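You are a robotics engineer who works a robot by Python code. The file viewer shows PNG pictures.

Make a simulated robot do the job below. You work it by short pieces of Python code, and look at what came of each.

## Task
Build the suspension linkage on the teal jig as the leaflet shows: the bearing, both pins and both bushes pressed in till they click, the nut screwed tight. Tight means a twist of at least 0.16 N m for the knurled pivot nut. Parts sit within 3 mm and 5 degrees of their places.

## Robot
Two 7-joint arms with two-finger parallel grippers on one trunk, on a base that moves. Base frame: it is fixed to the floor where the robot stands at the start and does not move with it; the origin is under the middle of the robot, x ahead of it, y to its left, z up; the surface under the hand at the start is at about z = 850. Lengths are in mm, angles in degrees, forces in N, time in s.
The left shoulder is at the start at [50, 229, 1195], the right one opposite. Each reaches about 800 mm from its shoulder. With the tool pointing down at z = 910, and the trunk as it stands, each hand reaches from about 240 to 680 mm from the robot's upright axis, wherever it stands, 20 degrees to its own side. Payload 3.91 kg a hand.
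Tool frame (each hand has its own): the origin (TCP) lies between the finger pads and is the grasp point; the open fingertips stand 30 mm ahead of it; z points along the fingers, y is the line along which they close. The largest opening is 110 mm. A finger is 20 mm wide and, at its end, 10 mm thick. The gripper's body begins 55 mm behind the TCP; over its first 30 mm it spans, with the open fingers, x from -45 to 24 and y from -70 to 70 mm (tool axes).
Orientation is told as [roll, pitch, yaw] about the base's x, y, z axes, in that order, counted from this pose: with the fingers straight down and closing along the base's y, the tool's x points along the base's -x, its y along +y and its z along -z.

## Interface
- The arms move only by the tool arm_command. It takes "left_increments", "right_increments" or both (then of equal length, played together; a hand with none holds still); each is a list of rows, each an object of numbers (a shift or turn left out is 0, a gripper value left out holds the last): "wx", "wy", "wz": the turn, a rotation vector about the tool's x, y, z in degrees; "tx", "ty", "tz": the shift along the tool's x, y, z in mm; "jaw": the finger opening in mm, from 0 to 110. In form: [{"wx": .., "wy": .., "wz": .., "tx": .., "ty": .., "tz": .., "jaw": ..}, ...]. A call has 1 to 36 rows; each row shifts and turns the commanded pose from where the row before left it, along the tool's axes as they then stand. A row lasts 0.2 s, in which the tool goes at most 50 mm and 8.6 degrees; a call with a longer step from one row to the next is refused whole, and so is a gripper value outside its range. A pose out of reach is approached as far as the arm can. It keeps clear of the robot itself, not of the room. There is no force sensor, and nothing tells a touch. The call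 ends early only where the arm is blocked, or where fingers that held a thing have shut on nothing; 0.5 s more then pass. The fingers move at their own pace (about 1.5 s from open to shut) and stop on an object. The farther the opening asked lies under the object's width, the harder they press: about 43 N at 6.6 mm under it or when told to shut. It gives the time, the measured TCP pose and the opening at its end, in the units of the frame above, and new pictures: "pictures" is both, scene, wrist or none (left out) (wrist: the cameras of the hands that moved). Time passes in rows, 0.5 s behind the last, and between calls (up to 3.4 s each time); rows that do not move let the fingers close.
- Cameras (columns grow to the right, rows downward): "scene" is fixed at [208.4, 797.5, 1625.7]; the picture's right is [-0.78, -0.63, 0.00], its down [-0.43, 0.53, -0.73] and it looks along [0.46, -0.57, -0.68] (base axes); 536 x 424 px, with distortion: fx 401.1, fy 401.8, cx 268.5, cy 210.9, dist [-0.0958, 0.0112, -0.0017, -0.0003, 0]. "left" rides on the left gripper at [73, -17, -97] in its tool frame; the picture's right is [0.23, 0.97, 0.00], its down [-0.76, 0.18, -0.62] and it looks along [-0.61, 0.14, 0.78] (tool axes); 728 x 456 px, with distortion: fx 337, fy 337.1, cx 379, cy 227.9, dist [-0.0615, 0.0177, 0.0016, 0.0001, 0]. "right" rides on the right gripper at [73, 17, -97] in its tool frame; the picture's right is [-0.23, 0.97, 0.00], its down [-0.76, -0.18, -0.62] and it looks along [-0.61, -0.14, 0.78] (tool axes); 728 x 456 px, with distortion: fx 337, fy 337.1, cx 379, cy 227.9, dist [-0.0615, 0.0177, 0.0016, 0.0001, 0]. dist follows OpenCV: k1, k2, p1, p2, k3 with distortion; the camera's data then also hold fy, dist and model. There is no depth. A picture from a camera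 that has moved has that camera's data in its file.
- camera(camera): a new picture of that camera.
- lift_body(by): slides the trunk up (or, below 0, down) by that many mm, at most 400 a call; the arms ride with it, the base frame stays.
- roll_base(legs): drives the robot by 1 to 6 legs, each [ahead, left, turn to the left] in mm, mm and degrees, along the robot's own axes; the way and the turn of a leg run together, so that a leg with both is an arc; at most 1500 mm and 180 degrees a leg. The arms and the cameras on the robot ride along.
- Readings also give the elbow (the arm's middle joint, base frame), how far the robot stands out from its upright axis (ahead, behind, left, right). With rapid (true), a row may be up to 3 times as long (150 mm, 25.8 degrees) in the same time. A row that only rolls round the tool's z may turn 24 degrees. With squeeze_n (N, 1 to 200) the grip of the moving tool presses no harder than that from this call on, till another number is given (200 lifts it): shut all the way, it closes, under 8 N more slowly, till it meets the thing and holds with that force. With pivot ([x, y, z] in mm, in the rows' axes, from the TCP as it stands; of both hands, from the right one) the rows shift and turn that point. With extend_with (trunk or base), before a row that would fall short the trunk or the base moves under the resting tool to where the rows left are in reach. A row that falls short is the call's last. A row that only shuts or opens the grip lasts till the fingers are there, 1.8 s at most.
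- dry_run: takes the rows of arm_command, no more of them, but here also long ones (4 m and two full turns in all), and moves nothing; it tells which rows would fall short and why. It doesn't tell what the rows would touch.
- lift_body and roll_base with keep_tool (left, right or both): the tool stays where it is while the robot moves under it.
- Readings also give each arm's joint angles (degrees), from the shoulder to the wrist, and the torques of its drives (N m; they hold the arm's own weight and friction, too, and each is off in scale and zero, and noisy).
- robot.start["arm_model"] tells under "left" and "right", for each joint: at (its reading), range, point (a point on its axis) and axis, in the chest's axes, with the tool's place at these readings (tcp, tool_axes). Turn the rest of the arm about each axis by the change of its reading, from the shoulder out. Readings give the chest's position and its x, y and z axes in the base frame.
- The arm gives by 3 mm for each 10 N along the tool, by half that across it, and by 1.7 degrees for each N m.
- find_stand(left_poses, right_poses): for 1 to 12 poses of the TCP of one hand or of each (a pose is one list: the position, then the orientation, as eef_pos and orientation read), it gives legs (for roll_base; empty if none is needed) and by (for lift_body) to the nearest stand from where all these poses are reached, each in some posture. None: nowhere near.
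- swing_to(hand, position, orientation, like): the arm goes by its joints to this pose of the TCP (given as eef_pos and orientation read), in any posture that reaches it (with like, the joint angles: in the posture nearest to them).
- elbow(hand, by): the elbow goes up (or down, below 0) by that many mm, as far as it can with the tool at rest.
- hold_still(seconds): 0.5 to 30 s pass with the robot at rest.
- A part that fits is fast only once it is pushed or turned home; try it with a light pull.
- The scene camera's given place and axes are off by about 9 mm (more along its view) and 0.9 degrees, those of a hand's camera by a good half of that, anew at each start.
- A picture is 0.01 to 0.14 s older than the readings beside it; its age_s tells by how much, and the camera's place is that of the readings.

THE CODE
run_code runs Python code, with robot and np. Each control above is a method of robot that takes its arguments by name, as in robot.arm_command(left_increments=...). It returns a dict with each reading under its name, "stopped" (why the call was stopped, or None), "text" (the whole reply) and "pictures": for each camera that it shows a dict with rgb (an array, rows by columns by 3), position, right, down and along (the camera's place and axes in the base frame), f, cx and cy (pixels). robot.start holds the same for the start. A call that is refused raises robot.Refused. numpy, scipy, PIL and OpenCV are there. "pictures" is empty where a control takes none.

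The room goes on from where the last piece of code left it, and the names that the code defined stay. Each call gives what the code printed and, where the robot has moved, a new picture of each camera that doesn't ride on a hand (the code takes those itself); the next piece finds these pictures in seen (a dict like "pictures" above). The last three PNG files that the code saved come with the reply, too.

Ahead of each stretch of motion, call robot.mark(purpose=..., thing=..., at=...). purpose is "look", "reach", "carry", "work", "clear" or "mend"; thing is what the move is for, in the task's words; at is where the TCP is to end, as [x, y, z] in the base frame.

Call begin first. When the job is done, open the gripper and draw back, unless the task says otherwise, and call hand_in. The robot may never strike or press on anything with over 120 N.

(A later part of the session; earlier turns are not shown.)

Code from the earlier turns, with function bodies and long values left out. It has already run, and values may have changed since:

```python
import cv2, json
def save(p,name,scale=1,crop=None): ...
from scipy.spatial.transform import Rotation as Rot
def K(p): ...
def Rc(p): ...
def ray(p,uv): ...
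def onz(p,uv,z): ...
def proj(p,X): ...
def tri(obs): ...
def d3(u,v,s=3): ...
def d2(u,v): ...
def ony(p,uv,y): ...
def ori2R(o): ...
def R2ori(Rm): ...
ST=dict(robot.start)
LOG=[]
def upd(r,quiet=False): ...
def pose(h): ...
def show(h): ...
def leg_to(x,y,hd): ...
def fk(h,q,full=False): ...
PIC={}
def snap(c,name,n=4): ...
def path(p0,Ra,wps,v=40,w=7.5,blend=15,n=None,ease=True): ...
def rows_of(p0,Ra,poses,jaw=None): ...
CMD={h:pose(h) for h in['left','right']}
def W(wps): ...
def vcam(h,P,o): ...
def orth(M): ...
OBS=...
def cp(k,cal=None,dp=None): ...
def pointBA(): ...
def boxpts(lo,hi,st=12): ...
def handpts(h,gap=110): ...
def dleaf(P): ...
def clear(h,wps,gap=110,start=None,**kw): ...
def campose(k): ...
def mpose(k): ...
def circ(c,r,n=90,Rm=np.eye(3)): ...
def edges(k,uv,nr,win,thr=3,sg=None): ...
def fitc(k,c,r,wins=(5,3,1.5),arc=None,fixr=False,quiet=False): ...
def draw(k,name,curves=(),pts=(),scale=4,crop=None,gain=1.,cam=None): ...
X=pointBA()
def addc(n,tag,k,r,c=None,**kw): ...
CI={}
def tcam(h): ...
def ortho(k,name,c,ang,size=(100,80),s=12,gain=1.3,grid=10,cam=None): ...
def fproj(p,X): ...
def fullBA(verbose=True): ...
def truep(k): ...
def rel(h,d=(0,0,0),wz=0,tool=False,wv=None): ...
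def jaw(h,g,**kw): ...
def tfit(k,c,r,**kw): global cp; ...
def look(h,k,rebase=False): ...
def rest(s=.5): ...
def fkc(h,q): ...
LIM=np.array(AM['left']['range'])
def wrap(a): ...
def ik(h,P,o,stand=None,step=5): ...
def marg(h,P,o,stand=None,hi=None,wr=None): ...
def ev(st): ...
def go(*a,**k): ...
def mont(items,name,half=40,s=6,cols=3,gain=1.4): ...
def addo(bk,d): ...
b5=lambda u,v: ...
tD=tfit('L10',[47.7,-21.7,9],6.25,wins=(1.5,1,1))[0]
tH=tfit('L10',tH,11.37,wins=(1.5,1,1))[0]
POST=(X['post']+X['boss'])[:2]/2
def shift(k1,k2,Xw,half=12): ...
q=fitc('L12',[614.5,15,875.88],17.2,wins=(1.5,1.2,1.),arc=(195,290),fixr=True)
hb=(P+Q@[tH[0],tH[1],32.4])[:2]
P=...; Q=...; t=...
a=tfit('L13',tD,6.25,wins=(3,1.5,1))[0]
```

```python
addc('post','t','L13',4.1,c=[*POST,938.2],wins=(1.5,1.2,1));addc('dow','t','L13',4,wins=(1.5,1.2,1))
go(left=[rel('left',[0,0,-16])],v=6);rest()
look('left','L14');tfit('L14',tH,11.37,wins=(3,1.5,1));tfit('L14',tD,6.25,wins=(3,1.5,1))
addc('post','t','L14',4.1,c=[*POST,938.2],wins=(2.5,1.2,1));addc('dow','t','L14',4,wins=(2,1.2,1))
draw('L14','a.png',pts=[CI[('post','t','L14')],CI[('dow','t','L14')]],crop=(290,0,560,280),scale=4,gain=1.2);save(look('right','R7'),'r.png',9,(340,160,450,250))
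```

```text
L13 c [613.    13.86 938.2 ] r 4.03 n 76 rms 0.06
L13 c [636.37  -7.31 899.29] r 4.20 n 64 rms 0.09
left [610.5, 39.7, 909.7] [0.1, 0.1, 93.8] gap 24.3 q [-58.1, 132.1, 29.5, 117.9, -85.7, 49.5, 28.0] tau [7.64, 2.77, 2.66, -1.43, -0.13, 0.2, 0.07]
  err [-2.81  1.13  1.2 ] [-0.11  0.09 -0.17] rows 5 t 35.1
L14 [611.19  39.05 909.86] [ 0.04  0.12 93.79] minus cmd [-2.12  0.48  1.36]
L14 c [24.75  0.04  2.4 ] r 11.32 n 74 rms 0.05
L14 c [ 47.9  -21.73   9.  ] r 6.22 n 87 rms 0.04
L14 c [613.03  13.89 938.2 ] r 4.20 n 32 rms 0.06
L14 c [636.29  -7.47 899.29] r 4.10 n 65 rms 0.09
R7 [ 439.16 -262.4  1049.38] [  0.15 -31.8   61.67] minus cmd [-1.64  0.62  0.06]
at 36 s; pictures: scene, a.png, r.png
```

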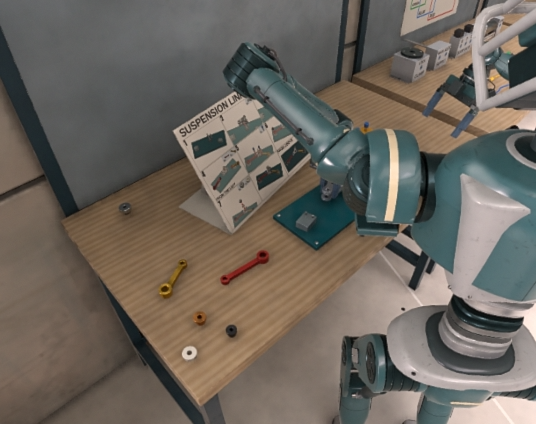

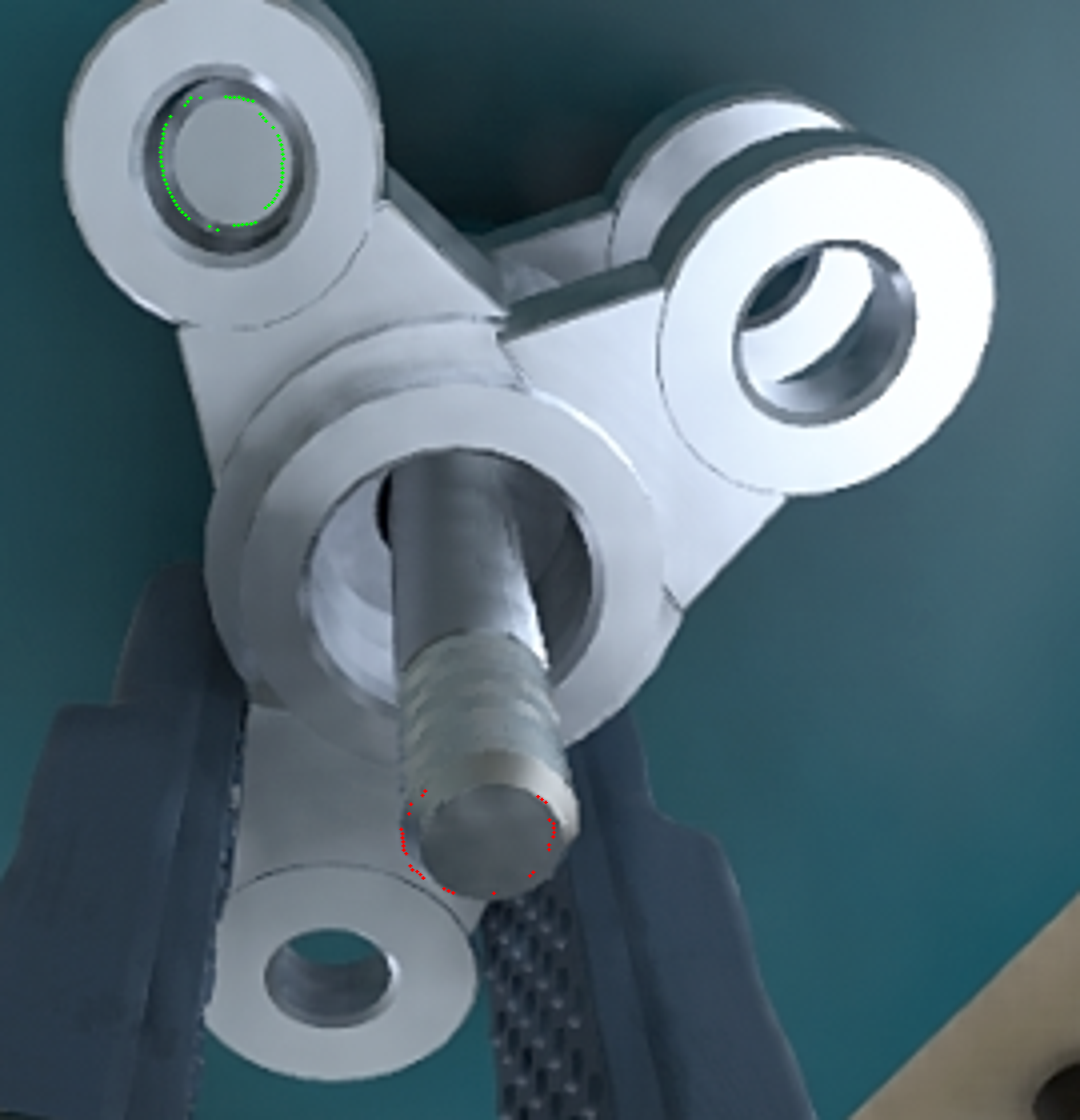

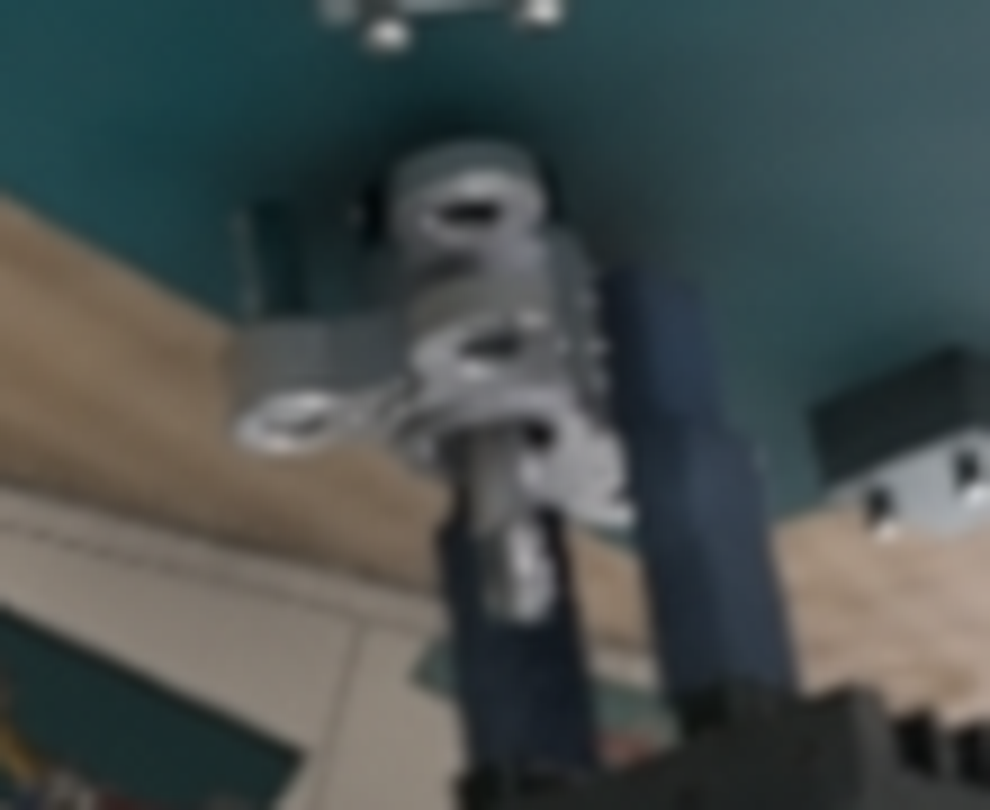

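```python
CI.pop(('post','t','L14'));CI.pop(('dow','t','L14'))
robot.mark(purpose='clear',thing='rocker',at=[612,48,980])
go(left=[rel('left',[0,0,1.5])],jl=46,n=1);jaw('left',46)
go(left=[rel('left',[0,0,36]),rel('left',[0,8,68])],v=25,blend=6)
save(look('left','L15'),'l.png',2)
def sols(h,P,o,stand=None,wr=1,step=15):
    q,E=ik(h,P,o,stand,step);m=np.minimum(q-LIM[:,0],LIM[:,1]-q).min(1)
    for i in np.where((m>2)&(np.sign(q[:,5])==wr))[0]:print(np.round(q[i]),round(m[i]),np.round(E[i]))
sols('left',[618,520,960],[0,0,120]);print();sols('left',[618,534,896],[0,0,120]);print();sols('left',[545,-70,912],[0,0,55])
```

```text
left [610.6, 39.8, 909.5] [0.1, 0.1, 93.8] gap 46.6 q [-58.0, 132.1, 29.4, 118.0, -85.7, 49.5, 28.1] tau [8.98, 4.3, 3.96, -1.22, 0.04, -0.01, 0.0]
  err [-2.71  1.23 -0.5 ] [-0.11  0.09 -0.17] rows 1 t 36.4
left [610.5, 39.7, 909.6] [0.1, 0.1, 93.8] gap 46.6 q [-58.0, 132.1, 29.4, 118.0, -85.7, 49.5, 28.2] tau [8.87, 4.21, 3.78, -1.31, 0.01, -0.04, -0.02]
left [612.3, 46.9, 978.2] [0.1, 0.2, 93.8] gap 46.6 q [-45.6, 127.7, 30.0, 122.0, -77.8, 58.7, 23.5] tau [8.23, 4.46, 4.08, -2.14, 0.07, 0.06, -0.05]
  err [-1.01  0.33  0.2 ] [-0.21  0.09 -0.17] rows 5 t 38.1
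L15 [611.69  46.65 978.69] [ 0.03  0.18 93.84] minus cmd [-1.62  0.08  0.69]
[ 158.   42.   81.  125.   62.   33. -158.] 12 [ 625.  350. 1398.]
[ 140.   43.   85.  125.   75.   45. -166.] 6 [ 660.  307. 1358.]
[ 122.   44.   90.  125.   83.   58. -170.] 2 [ 685.  271. 1305.]
[  86.   41.  100.  125.   97.   85. -170.] 2 [ 699.  232. 1177.]
[  70.   38.  103.  125.  103.   99. -167.] 5 [ 688.  230. 1110.]
[  54.   35.  106.  125.  111.  111. -163.] 4 [ 664.  241. 1047.]
[  10.  144. -105.  125.   -4.   18. -101.] 3 [ 535.  445. 1429.]
[  -6.  141. -103.  125.   38.   22. -139.] 6 [ 582.  397. 1422.]
[ -22.  138.  -99.  125.   62.   33. -158.] 9 [ 625.  350. 1398.]
[ -40.  137.  -95.  125.   75.   45. -166.] 6 [ 660.  307. 1358.]
[ -58.  136.  -90.  125.   83.   58. -170.] 2 [ 685.  271. 1305.]

[ -52.   10.   83.  120. -123.  107.  -56.] 8 [ 328.  536. 1007.]
[ 160.   54.   83.  120.   73.   27. -169.] 3 [ 646.  395. 1351.]
[  64.   39.  117.  120.  112.   91. -166.] 6 [ 682.  240. 1087.]
[  50.   33.  117.  120.  120.  103. -160.] 12 [ 653.  241. 1028.]
[  51.  144. -117.  120.  -78.   32.  -42.] 3 [ 458.  565. 1339.]
[  36.  138. -116.  120.  -62.   19.  -53.] 9 [ 508.  531. 1366.]
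[  19.  133. -112.  120.  -15.   11.  -93.] 14 [ 558.  489. 1377.]
[   1.  129. -106.  120.   49.   15. -151.] 18 [ 605.  443. 1372.]
[ -20.  126.  -97.  120.   73.   27. -169.] 3 [ 646.  395. 1351.]

[  47.   32.  -52.  104. -123.  108.  -13.] 7 [ 636.  204. 1019.]
[  60.   38.  -68.  104. -113.   97.   -8.] 18 [ 665.  204. 1070.]
[  74.   40.  -87.  104. -103.   86.   -4.] 29 [ 682.  196. 1127.]
[  89.   39. -106.  104.  -95.   74.   -2.] 40 [ 685.  183. 1185.]
[ 102.   34. -123.  104.  -86.   62.   -2.] 24 [ 673.  164. 1240.]
[ 113.   26. -138.  104.  -75.   50.   -4.] 9 [ 648.  142. 1289.]
at 38 s; pictures: scene, l.png
```

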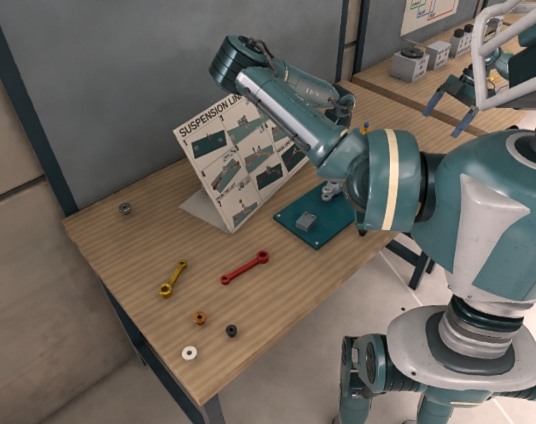

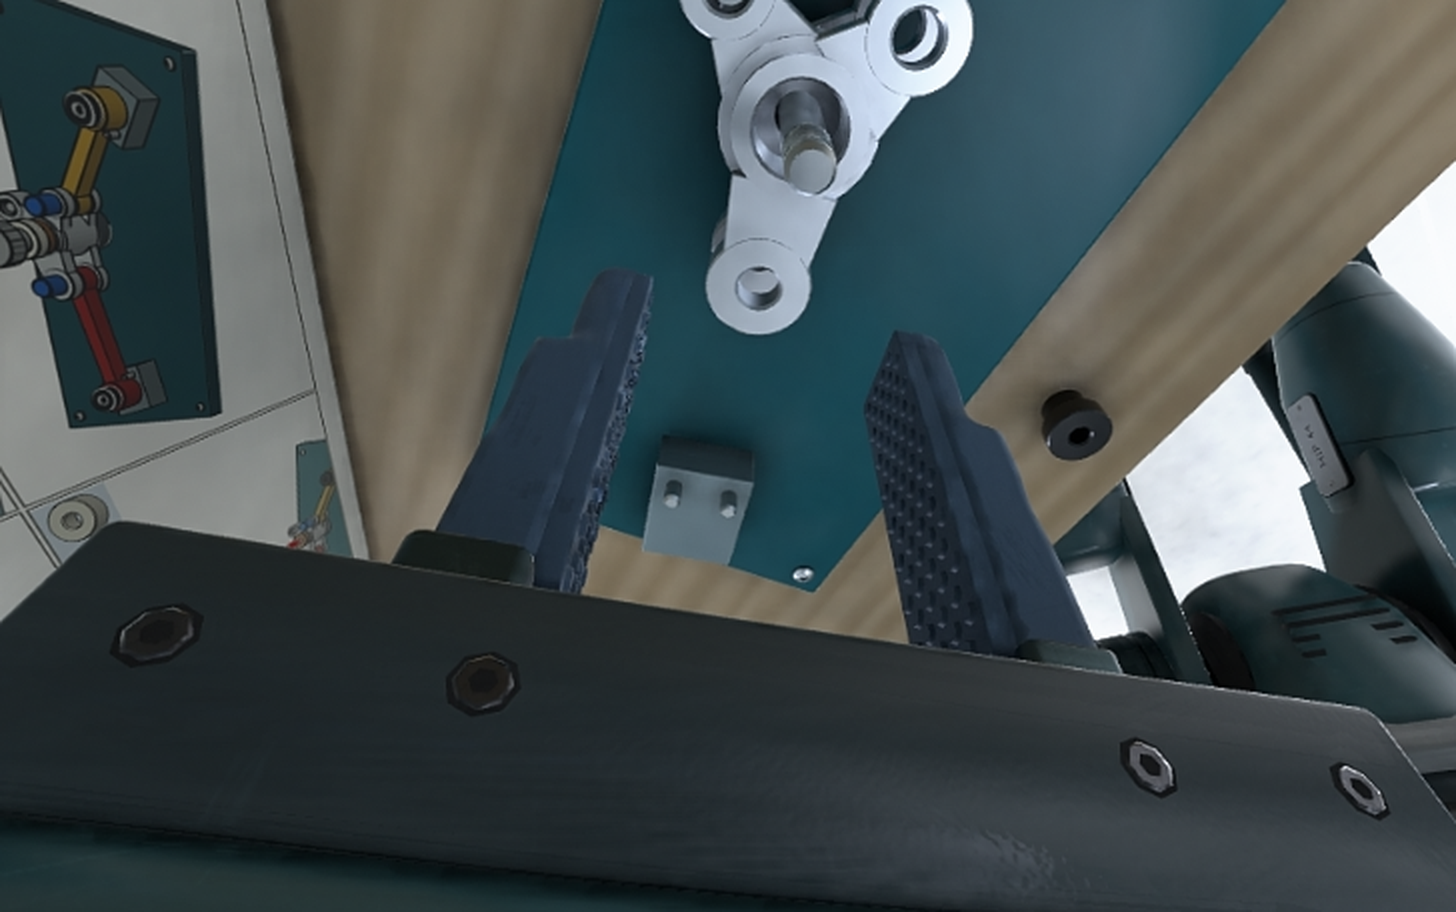

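```python
robot.mark(purpose='reach',thing='bearing',at=[618,534,897])
CMD['left']=(CMD['left'][0]+[-1.3,.2,.3],Rot.from_rotvec([-.1,.05,-.15],degrees=True).as_matrix()@CMD['left'][1])
w1=[([705,280,965],[0,0,115]),([660,485,940],[0,0,130])];w2=[([617.8,533.7,915],[0,0,130]),([617.8,533.7,897],[0,0,130])]
clear('left',w1,gap=50,blend=50);go(left=w1+w2,dry=True,blend=50)
go(left=w1,blend=50,jl=52)
save(look('left','L16'),'l.png',2)
```

```text
leaflet 45 other hand 238 zmin 910.0
16 rows every row is in reach
left [658.7, 487.2, 941.6] [-0.2, -0.1, 130.2] gap 52.6 q [-60.7, 22.8, 80.6, 122.4, -112.1, 106.2, -28.4] tau [-5.57, 5.88, 4.17, 2.9, -0.03, 0.03, 0.03]
  err [-1.3  2.2  1.6] [ 0.21 -0.09  0.2 ] rows 14 t 41.5
L16 [658.54 486.01 941.73] [ -0.25  -0.14 130.26] minus cmd [-1.46  1.01  1.73]
at 42 s; pictures: scene, l.png
```

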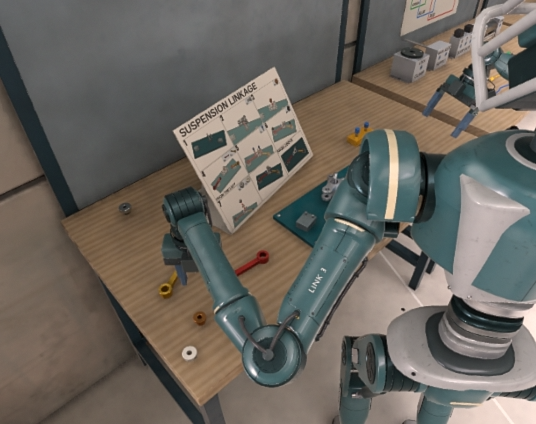

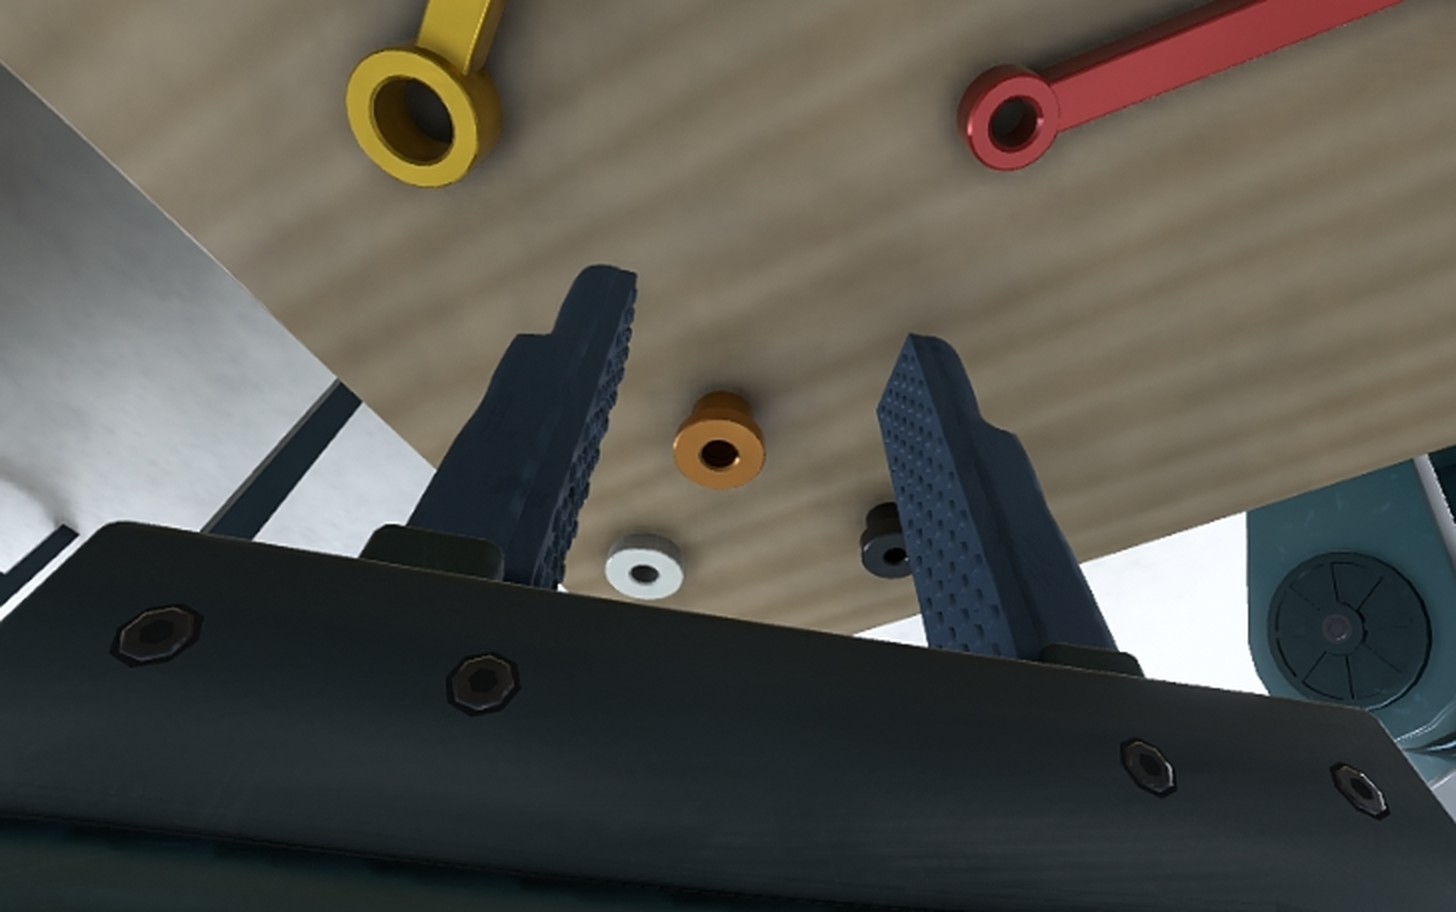

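```python
print(ST['left_elbow'])
for n,uv in dict(bearing=(719,454),washer=(645,574),yelB=(413,119),redS=(1012,123)).items():OBS[n]['L16']=d2(*uv)
OBS['bush2']['L16']=d2(894,555)
qs=[addc(n,t,'L16',r,c=onz(cp('L16'),OBS[n]['L16'],X[n][2]),wins=(2,1.5,1)) for n,t,r in[('bearing','o',13.6),('bearing','i',6.1),('washer','o',14.8),('washer','i',5.6),('yelB','o',14.6),('yelB','i',9.7),('redS','o',10.3),('redS','i',6.1)]]
for n,uv in dict(Rp1=(671,501),Rp2=(728,511),Rc1=(656,466),Rc2=(751,481),Rc3=(729,564),Rc4=(643,550),sNL=(803,574),bush1=(1079,435)).items():OBS[n]['L15']=d2(*uv)
addc('post','t','L15',4.1,c=[*POST,938.2],wins=(2,1.2,1))
fullBA()
b=X['bearing']
for k,crop in[('L16',(325,185,395,255)),('L3',(615,110,685,180))]:
    draw(k,k+'.png',curves=[circ(b,13.6),circ(b-[0,0,5],14),circ([b[0],b[1],851.5],10.3)],crop=crop,scale=12,gain=1.5)
```

```text
[380.9, 573.1, 1052.5]
L16 c [617.41 534.3  871.3 ] r 13.82 n 82 rms 0.17
L16 c [617.85 533.54 871.3 ] r 5.41 n 82 rms 0.09
L16 c [579.84 602.17 858.47] r 14.99 n 88 rms 0.17
L16 c [580.1  601.7  858.47] r 5.37 n 86 rms 0.14
L16 c [733.57 531.55 867.72] r 14.58 n 89 rms 0.10
L16 c [733.61 531.64 867.72] r 9.74 n 86 rms 0.11
L16 c [650.09 421.46 862.73] r 10.39 n 77 rms 0.14
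L16 c [649.75 420.85 862.73] r 6.37 n 89 rms 0.06
L15 c [613.    14.11 938.2 ] r 3.98 n 82 rms 0.07
{'scene': array([-0.37,  1.99, 10.98, -0.8 , -0.4 ,  0.16]), 'left': array([-0.97, -0.05, 10.  , -0.76, -0.14, -0.35]), 'right': array([ 0.3 , -0.14, -5.93, -0.27,  0.22, -0.09])} 0.5212040272083925
L0 [ 0.01  0.17  0.77  0.03 -0.09 -0.06]
L1 [-0.21 -0.07  0.15 -0.07  0.05  0.08]
L10 [-0.58  0.14 -0.5   0.07  0.06 -0.01]
L13 [ 0.07  0.15  0.21  0.   -0.   -0.01]
L15 [ 0.01  0.07  0.02 -0.01 -0.03 -0.02]
L16 [-0.23 -0.04 -0.4  -0.02 -0.   -0.01]
L3 [-0.01 -0.41  0.22 -0.    0.06 -0.01]
L4 [ 0.06 -0.53  0.11 -0.03 -0.02  0.02]
L5 [ 0.08  1.06 -0.54  0.04 -0.01  0.06]
L8 [ 0.25 -0.19 -0.28 -0.02 -0.04 -0.  ]
R0 [-0.11 -0.16  0.05 -0.01  0.   -0.08]
R1 [ 0.33  0.01  0.03 -0.   -0.05  0.04]
R2 [ 0.07  0.04  0.06 -0.03 -0.02  0.01]
R5 [ 0.09  0.1   0.08  0.01 -0.    0.  ]
sNR [ 501.05 -114.62  865.68] {}
sFR [ 635.82 -134.02  865.72] {}
sNL [545.73 198.36 865.74] {}
sFL [680.21 179.41 865.82] {}
post [613.08  14.24 938.12] {'t': 4.03}
dow [636.45  -7.08 899.26] {'t': 4.21}
boss [613.78  13.74 875.78] {'o': 17.29}
bush1 [475.21  89.93 869.65] {}
bush2 [545.52 512.72 870.2 ] {}
bearing [617.84 533.57 871.57] {'i': 5.74, 'o': 13.68}
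redB [624.46 314.34 867.63] {'i': 9.39, 'o': 15.04}
redS [650.07 421.26 863.44] {'i': 6.27, 'o': 10.38}
yelB [733.28 531.12 868.  ] {'i': 9.58, 'o': 14.56}
yelS [763.15 451.63 862.16] {'i': 5.55, 'o': 10.16}
lfL [738.99 302.19 856.77] {}
lfR [ 768.91 -116.03  856.8 ] {}
pin1 [ 704.07 -276.16  901.03] {}
pin2 [ 696.49 -326.16  900.23] {}
nut [1032.46  422.76  869.32] {'i': 5.36, 'o': 16.58}
washer [580.34 601.4  858.53] {'i': 5.46, 'o': 14.92}
rkH [895.28 440.39 880.95] {'i': 11.28}
rkY [916.51 418.42 878.44] {'i': 6.21, 'o': 11.14}
rkD [920.48 459.62 874.51] {'i': 6.21, 'o': 10.1}
rkR [856.47 444.68 881.03] {'i': 6.18, 'o': 13.16}
Yc3 [519.35 -87.3  882.52] {}
Yc2 [546.05 -50.12 882.82] {}
Yc1 [575.11 -70.54 883.56] {}
Yc4 [ 548.56 -108.67  882.38] {}
Yp2 [546.53 -61.63 890.96] {}
Yp1 [563.33 -73.13 891.39] {}
Rc2 [587.99 137.48 883.06] {}
Rc1 [623.18 140.28 883.5 ] {}
Rc3 [584.25 183.54 882.57] {}
Rc4 [619.6  185.52 883.2 ] {}
Rp2 [594.32 146.87 891.05] {}
Rp1 [615.09 148.02 891.3 ] {}
at 42 s; pictures: L16.png, L3.png
```

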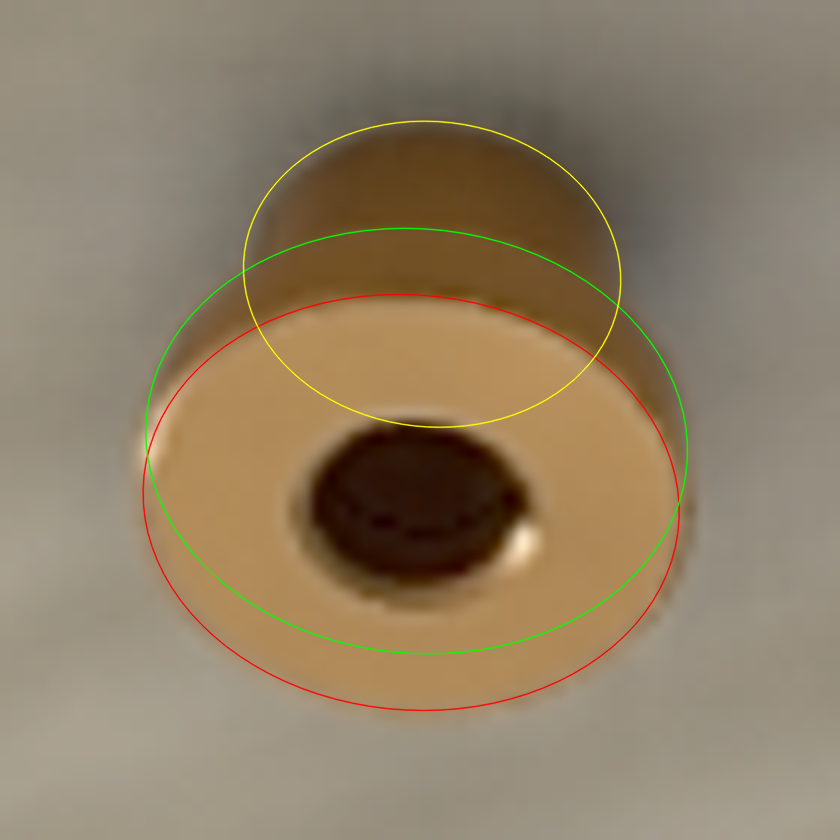

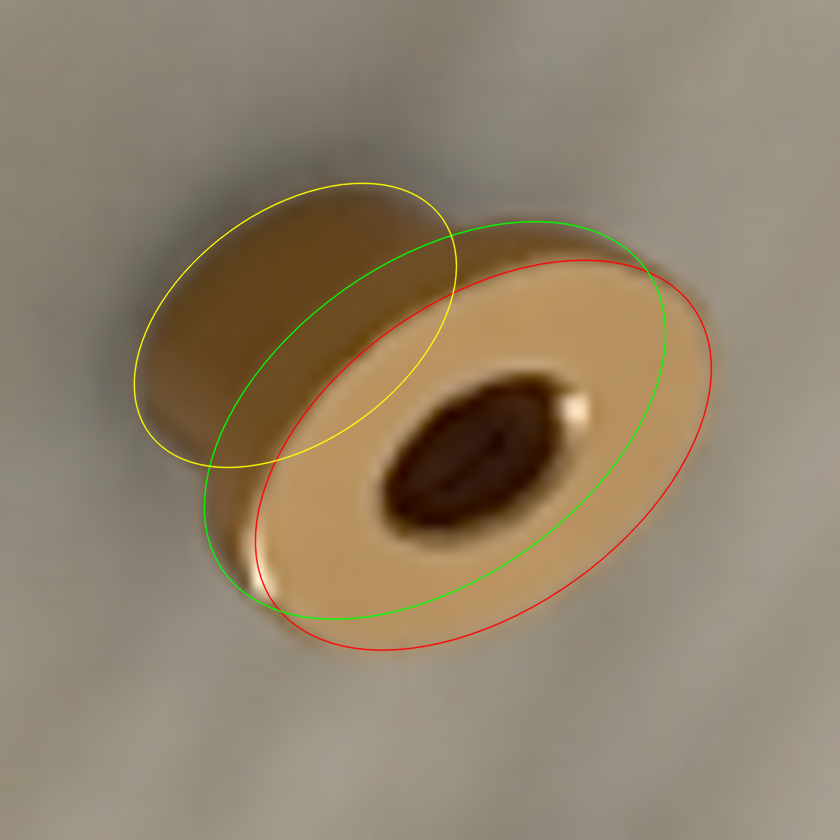

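```python
b=X['bearing'];go(left=[([b[0]+3,b[1]-3,920],[0,0,130]),([b[0],b[1],898],[0,0,130])],v=25,blend=6,jl=44);rest()
look('left','L17')
q1=addc('bearing','o','L17',13.7,wins=(4,2,1.2));q2=addc('bearing','i2','L17',6.2,wins=(3,1.5,1));OBS['bearing']['L17']=proj(cp('L17'),b)
addc('washer','o','L17',15,wins=(3,1.5,1))
P,Q=truep('L17');print(Q.T@(b-P))
draw('L17','l.png',pts=[q1,q2],crop=(250,80,520,310),scale=4,gain=1.3)
```

```text
left [615.9, 533.9, 898.5] [-0.2, -0.2, 130.2] gap 44.7 q [-58.7, 10.4, 80.3, 120.2, -118.9, 102.2, -42.6] tau [-6.02, 5.12, 4.2, 3.3, 0.01, -0.12, 0.01]
  err [-1.94  0.33  0.5 ] [ 0.28 -0.02  0.2 ] rows 6 t 43.2
L17 [615.77 533.64 898.84] [ -0.29  -0.16 130.21] minus cmd [-2.08  0.07  0.84]
L17 c [618.   533.82 871.57] r 13.42 n 88 rms 0.06
L17 c [617.94 533.88 871.57] r 6.22 n 88 rms 0.05
L17 c [580.51 601.66 858.53] r 14.73 n 73 rms 0.15
[ 1.48 -1.39 27.27]
at 44 s; pictures: scene, l.png
```

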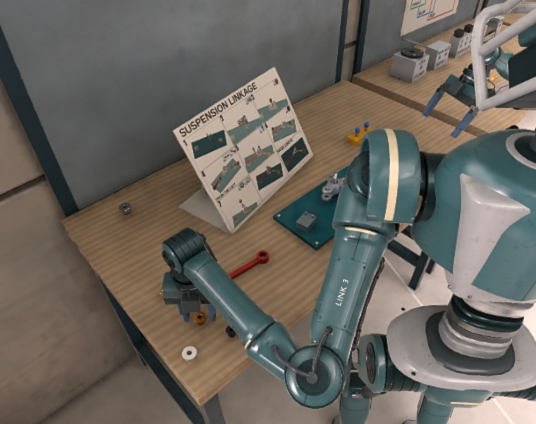

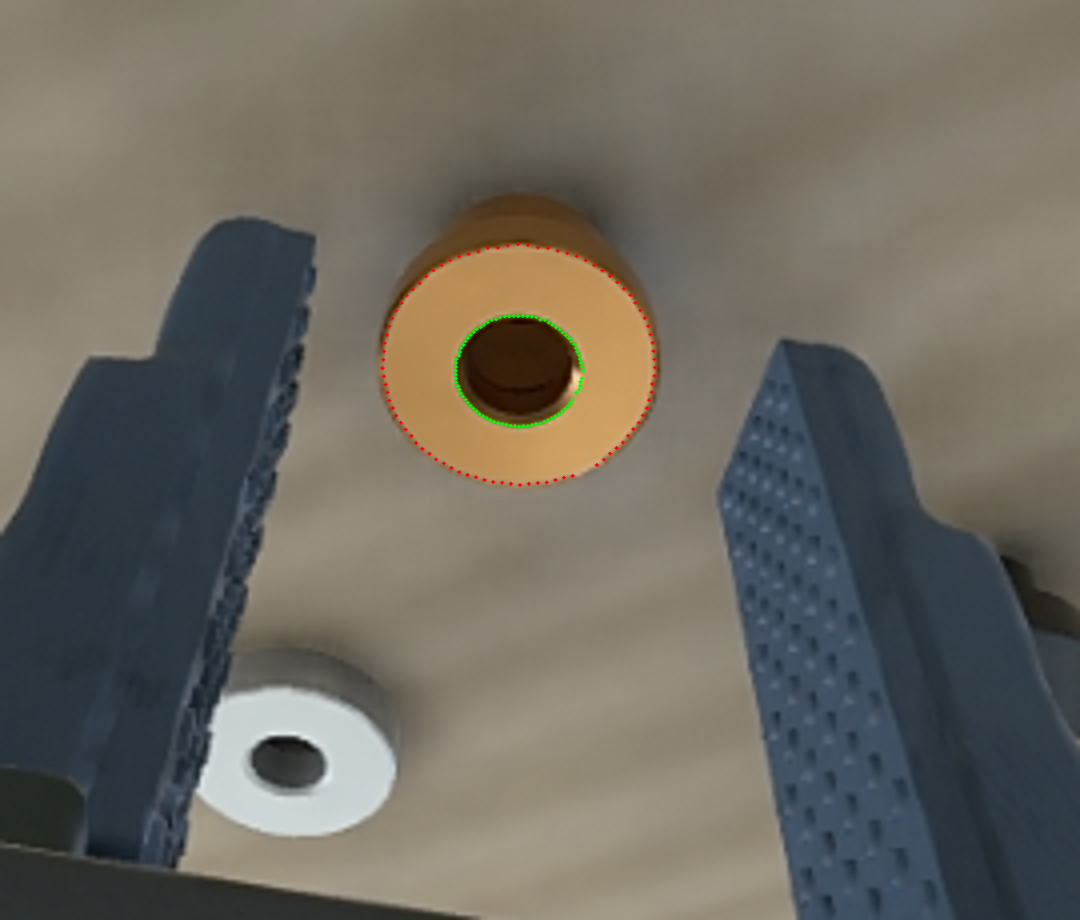

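```python
print(ST['left_elbow'])
go(left=[rel('left',[1.4,-1.6,1.6],tool=True,wv=[-.2,0,0])],n=2,jl=34)
jaw('left',15);look('left','L18')
def held(k,c,r,**kw):
    """tool-frame centre of a circle of known radius"""
    o=tcam(PIC[k]['cam'])['position'];c_,r_,q=tfit(k,c,r,**kw);e=o+(c_-o)*r/r_;print('   by size',e);return c_,e,q
held('L18',[0,0,25.7],13.42,wins=(3,1.5,1))
robot.mark(purpose='carry',thing='bearing',at=[613,14,938])
w1=[([625,528,935],[0,0,130]),([700,400,975],[0,0,120]),([705,230,988],[0,0,108]),([613.3,14,984],[0,0,94])]
clear('left',w1,gap=30,blend=30);go(left=w1,dry=True,blend=30)
go(left=w1[:1],v=25);look('left','L19');held('L19',[0,0,25.7],13.42,wins=(3,1.5,1))
save(PIC['L19'],'l.png',4,(250,80,520,310))
```

```text
[317.7, 553.2, 1033.5]
left [618.9, 534.7, 897.2] [-0.2, -0.1, 130.2] gap 34.4 q [-58.5, 10.9, 80.0, 119.6, -119.1, 102.0, -42.6] tau [-6.58, 5.29, 4.44, 3.2, 0.11, -0.07, -0.07]
  err [-1.07  1.17  0.8 ] [ 0.41 -0.09  0.2 ] rows 2 t 44.5
left [619.2, 534.9, 897.2] [0.2, -0.1, 130.2] gap 26.0 q [-58.6, 11.2, 80.1, 119.2, -118.6, 102.3, -42.6] tau [-6.5, 4.99, 4.27, 3.57, 0.01, -0.02, -0.03]
L18 [619.27 534.51 897.53] [  0.21  -0.17 130.22] minus cmd [-0.7   0.98  1.13]
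L18 c [-0.01 -0.35 25.7 ] r 13.39 n 82 rms 0.08
   by size [-0.16 -0.31 25.97]
leaflet 55 other hand 207 zmin 869.8
17 rows every row is in reach
left [623.1, 526.9, 935.1] [0.2, -0.2, 130.2] gap 25.7 q [-60.4, 14.0, 84.9, 121.9, -113.6, 107.1, -38.9] tau [-6.72, 4.79, 4.68, 2.66, 0.12, 0.05, -0.05]
  err [-1.9 -1.1  0.1] [0.02 0.28 0.2 ] rows 4 t 46.1
L19 [623.1  526.92 935.36] [  0.19  -0.17 130.21] minus cmd [-1.9  -1.08  0.36]
L19 c [-0.02 -0.43 25.7 ] r 13.39 n 80 rms 0.09
   by size [-0.18 -0.39 25.98]
at 46 s; pictures: scene, l.png
```

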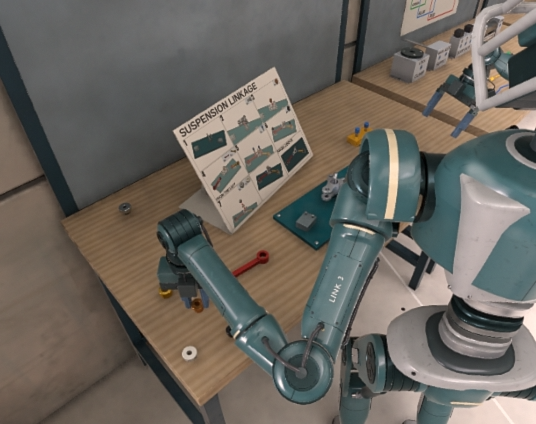

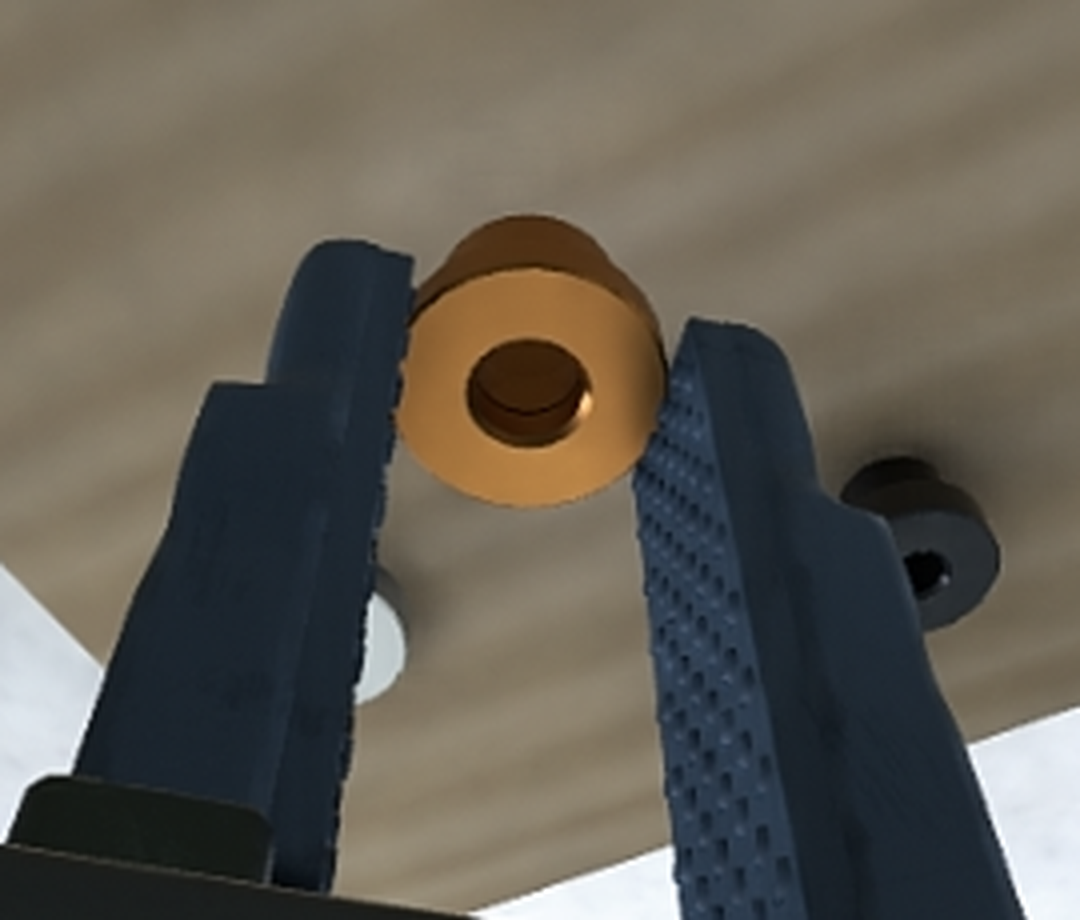

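```python
for k in['L18','L19']:tfit(k,[0,-.3,45.5],9.9,wins=(2,1.5,1),arc=(-60,30),fixr=True)
w1=[([700,400,980],[0,0,120]),([705,230,1000],[0,0,108]),([618,30,1000],[0,0,95]),([614,13.5,989],[0,0,94])]
clear('left',w1,gap=30,blend=25);go(left=w1,blend=25);rest()
look('left','L20');cB=held('L20',[0,0,25.9],13.42,wins=(3,1.5,1));bB=tfit('L20',[0,-.3,45.5],9.9,wins=(2,1.5,1),arc=(-60,30),fixr=True)
X['jH']=np.r_[POST,907.];X['jR']=np.array([611.2,53.2,907]);X['jY']=np.array([595.3,-10.6,904.4])
for k in['L15','L20']:
    qs=[addc('jH','i',k,11.3,wins=(2.5,1.5,1)),addc('jY','o',k,11.15,wins=(2.5,1.5,1)),addc('jY','i',k,6.2,wins=(2,1.5,1))]
addc('jR','o','L15',13.2,wins=(2.5,1.5,1));addc('jR','i','L15',6.2,wins=(2,1.5,1))
draw('L20','l.png',pts=qs+[bB[2]],curves=[circ([*POST,938.2],4.1),circ([*POST,921],5)],crop=(280,40,500,240),scale=5,gain=1.3);save(look('right','R8'),'r.png',9,(340,160,450,290))
```

```text
L18 c [ 0.25 -0.43 45.5 ] r 9.90 n 23 rms 0.05
L19 c [ 0.22 -0.48 45.5 ] r 9.90 n 23 rms 0.06
leaflet 60 other hand 208 zmin 906.1
left [613.5, 13.7, 989.2] [0.0, -0.4, 94.1] gap 25.7 q [-52.7, 129.9, 40.1, 115.7, -75.9, 63.7, 23.3] tau [8.87, 4.3, 4.72, -2.03, -0.04, -0.12, 0.04]
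  err [-0.5  0.2  0.2] [0.4  0.03 0.1 ] rows 16 t 49.8
L20 [612.9   13.36 989.18] [ 0.06 -0.37 94.06] minus cmd [-1.1  -0.14  0.18]
L20 c [-0.22 -0.41 25.9 ] r 13.52 n 76 rms 0.08
   by size [ 0.27 -0.52 25.06]
L20 c [ 0.35 -0.41 45.5 ] r 9.90 n 19 rms 0.06
L15 c [613.67  14.64 907.  ] r 11.31 n 80 rms 0.08
L15 c [595.43 -10.38 904.4 ] r 11.13 n 62 rms 0.11
L15 c [595.56 -10.22 904.4 ] r 6.18 n 85 rms 0.08
L20 c [612.51  14.66 907.  ] r 10.93 n 65 rms 0.16
L20 c [594.68  -9.58 904.4 ] r 11.34 n 87 rms 0.11
L20 c [594.96 -10.13 904.4 ] r 6.65 n 71 rms 0.12
L15 c [611.51  53.56 907.  ] r 13.42 n 82 rms 0.09
L15 c [611.42  53.75 907.  ] r 6.15 n 85 rms 0.10
R8 [ 439.7  -262.05 1048.82] [  0.17 -31.79  61.66] minus cmd [-1.09  0.97 -0.5 ]
at 50 s; pictures: scene, l.png, r.png
```

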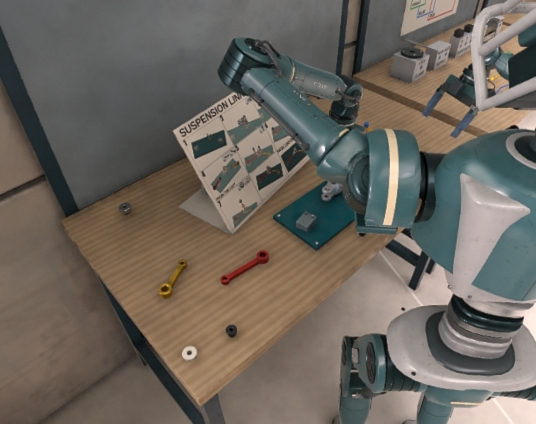

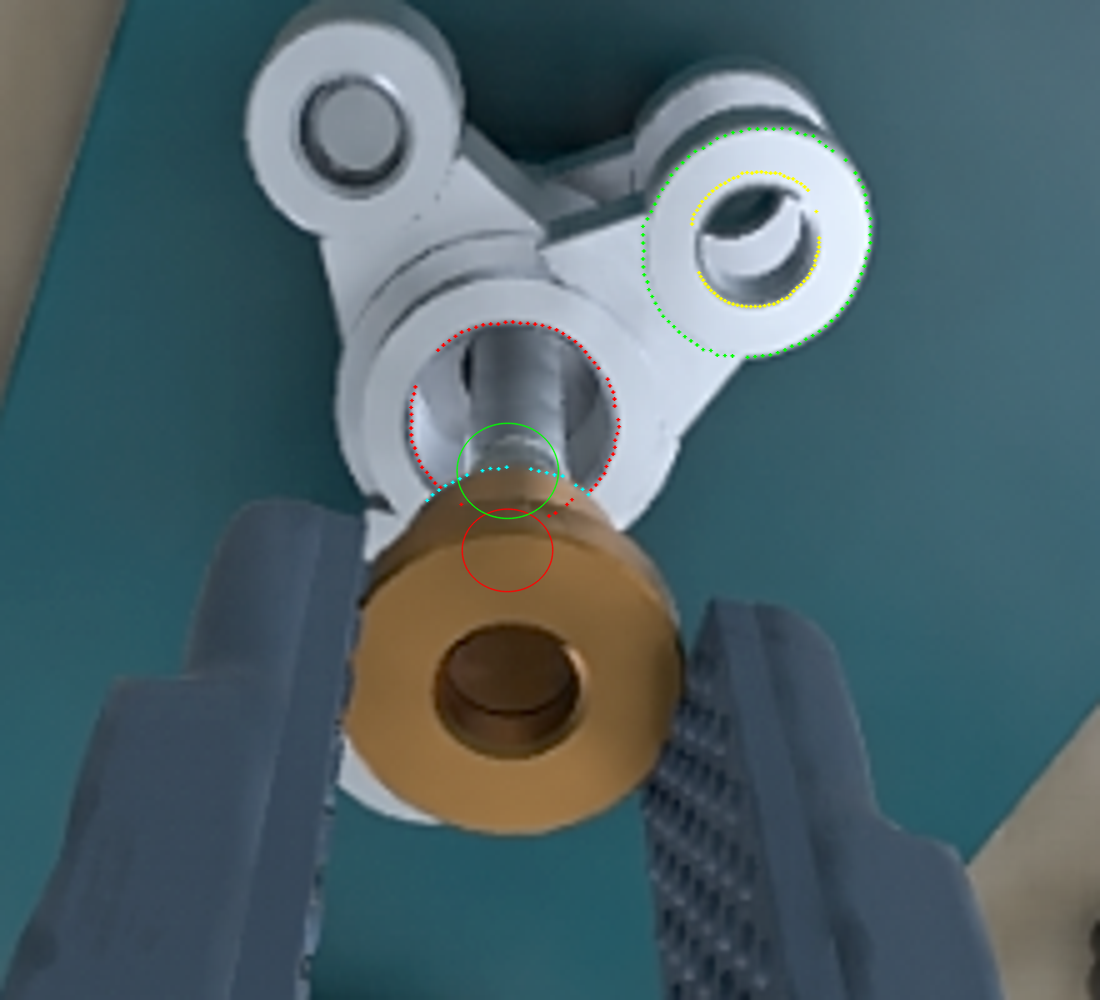

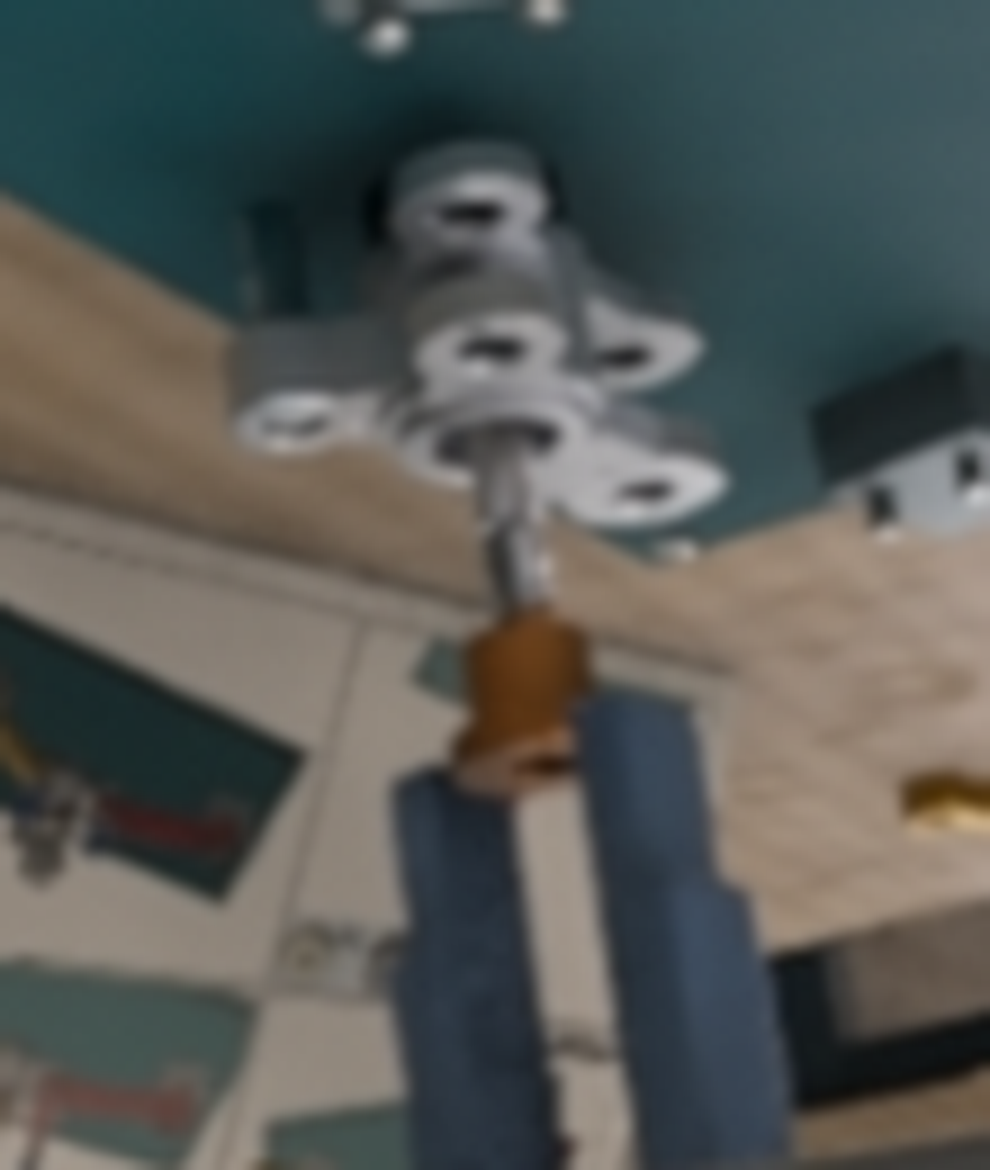

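```python
CI.pop(('jY','i','L20'));CI.pop(('jH','i','L20'))
d=fitc('L20',X['dow']+[-.8,.3,0],4.2,wins=(1.5,1,1));e=fitc('L20',[635.7,-6.8,900.5],10.1,wins=(2,1.5,1));h_=fitc('L20',[612.6,14.6,907],15.5,wins=(2,1.5,1),arc=(170,370))
fitc('L15',[613.6,14.6,907],15.5,wins=(2,1.5,1),arc=(170,370));fitc('L14',[636.5,-7.1,900.5],10.1,wins=(3,1.5,1));fitc('L14',[*POST,907],11.3,wins=(3,1.5,1));fitc('L14',X['jY'],11.15,wins=(3,1.5,1));fitc('L14',[612.3,14.1,938.2],4.05,wins=(2,1.5,1))
def sil(k,c,r,z0,z1,win=2.5):
    """sideways offset of a vertical cylinder from its two silhouettes"""
    cam=cp(k);o=cam['position'];d=np.r_[c[:2]-o[:2],0];d/=np.linalg.norm(d);s=np.array([-d[1],d[0],0]);out=[]
    for sg in(1,-1):
        Pw=np.array([np.r_[c[:2],z]+sg*r*s for z in np.linspace(z0,z1,25)]);uv=fproj(cam,Pw);t=uv[-1]-uv[0];n=np.tile(np.array([t[1],-t[0]])/np.linalg.norm(t),(25,1))
        q,ok=edges(k,uv,n,win);D=ray(cam,q[ok]);t=((Pw[0]-o)@d)/(D@d);out.append(np.median((o+D*t[:,None]-np.r_[c[:2],0])@s))
    print('sil',np.round(out,2),'centre',np.r_[c[:2]]+np.mean(out)*s[:2],'side',s[:2]);return np.r_[c[:2]]+np.mean(out)*s[:2]
sil('L20',np.array([612.6,14.2]),5,900,918)
P,Q=truep('L20');print('bearing bottom',P+Q@[.1,-.43,46],'top',P+Q@[-.15,-.4,26])
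sil('R8',POST,5,912,932);sil('R8',POST,10,946,954)
```

```text
L20 c [635.74  -7.03 899.26] r 3.96 n 84 rms 0.06
L20 c [635.97  -6.48 900.5 ] r 10.47 n 69 rms 0.11
L20 c [612.87  15.03 907.  ] r 15.54 n 46 rms 0.10
L15 c [613.66  14.53 907.  ] r 15.52 n 43 rms 0.11
L14 c [636.31  -7.05 900.5 ] r 10.32 n 64 rms 0.08
L14 c [613.3   14.32 907.  ] r 10.77 n 62 rms 0.08
L14 c [594.54 -10.12 904.4 ] r 11.30 n 86 rms 0.08
L14 c [612.16  14.3  938.2 ] r 4.03 n 75 rms 0.05
sil [ 5.1  -4.73] centre [612.42  14.14] side [-0.95 -0.31]
bearing bottom [613.26  13.58 943.19] top [613.25  13.71 963.19]
sil [ 4.57 -3.59] centre [612.97  14.26] side [-0.83  0.55]
sil [ 10.55 -10.  ] centre [613.15  14.14] side [-0.83  0.55]
at 50 s; pictures: none, as the robot has not moved
```

```python
go(left=[rel('left',[-.65,.65,-1.5]),rel('left',[-.65,.65,-12])],v=4,blend=0)
lag=pose('left')[0][2]-CMD['left'][0][2]
if lag<1.8:
    go(left=[rel('left',[0,0,-31])],v=8)
look('left','L21');held('L21',[0,-.4,25.9],13.42,wins=(2,1.5,1));save(PIC['L21'],'l.png',4,(260,20,540,260))
```

```text
left [613.3, 14.1, 976.3] [0.1, -0.3, 94.0] gap 25.7 q [-54.2, 130.2, 39.3, 115.8, -77.4, 62.0, 23.9] tau [8.89, 3.76, 4.32, -2.1, 0.0, 0.04, 0.0]
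  err [-0.05 -0.05 -0.7 ] [0.29 0.12 0.  ] rows 5 t 51.4
left [612.4, 13.3, 946.4] [0.1, -0.3, 94.0] gap 25.7 q [-58.1, 131.7, 37.7, 114.9, -80.5, 57.7, 25.4] tau [9.36, 3.51, 4.2, -1.85, 0.02, 0.21, 0.01]
  err [-0.95 -0.85  0.4 ] [0.29 0.12 0.  ] rows 6 t 52.9
L21 [612.7   13.06 945.26] [ 0.05 -0.28 94.05] minus cmd [-0.65 -1.09 -0.74]
L21 c [ 0.35 -0.45 25.9 ] r 13.77 n 69 rms 0.10
   by size [ 2.05 -0.86 22.96]
at 53 s; pictures: scene, l.png
```

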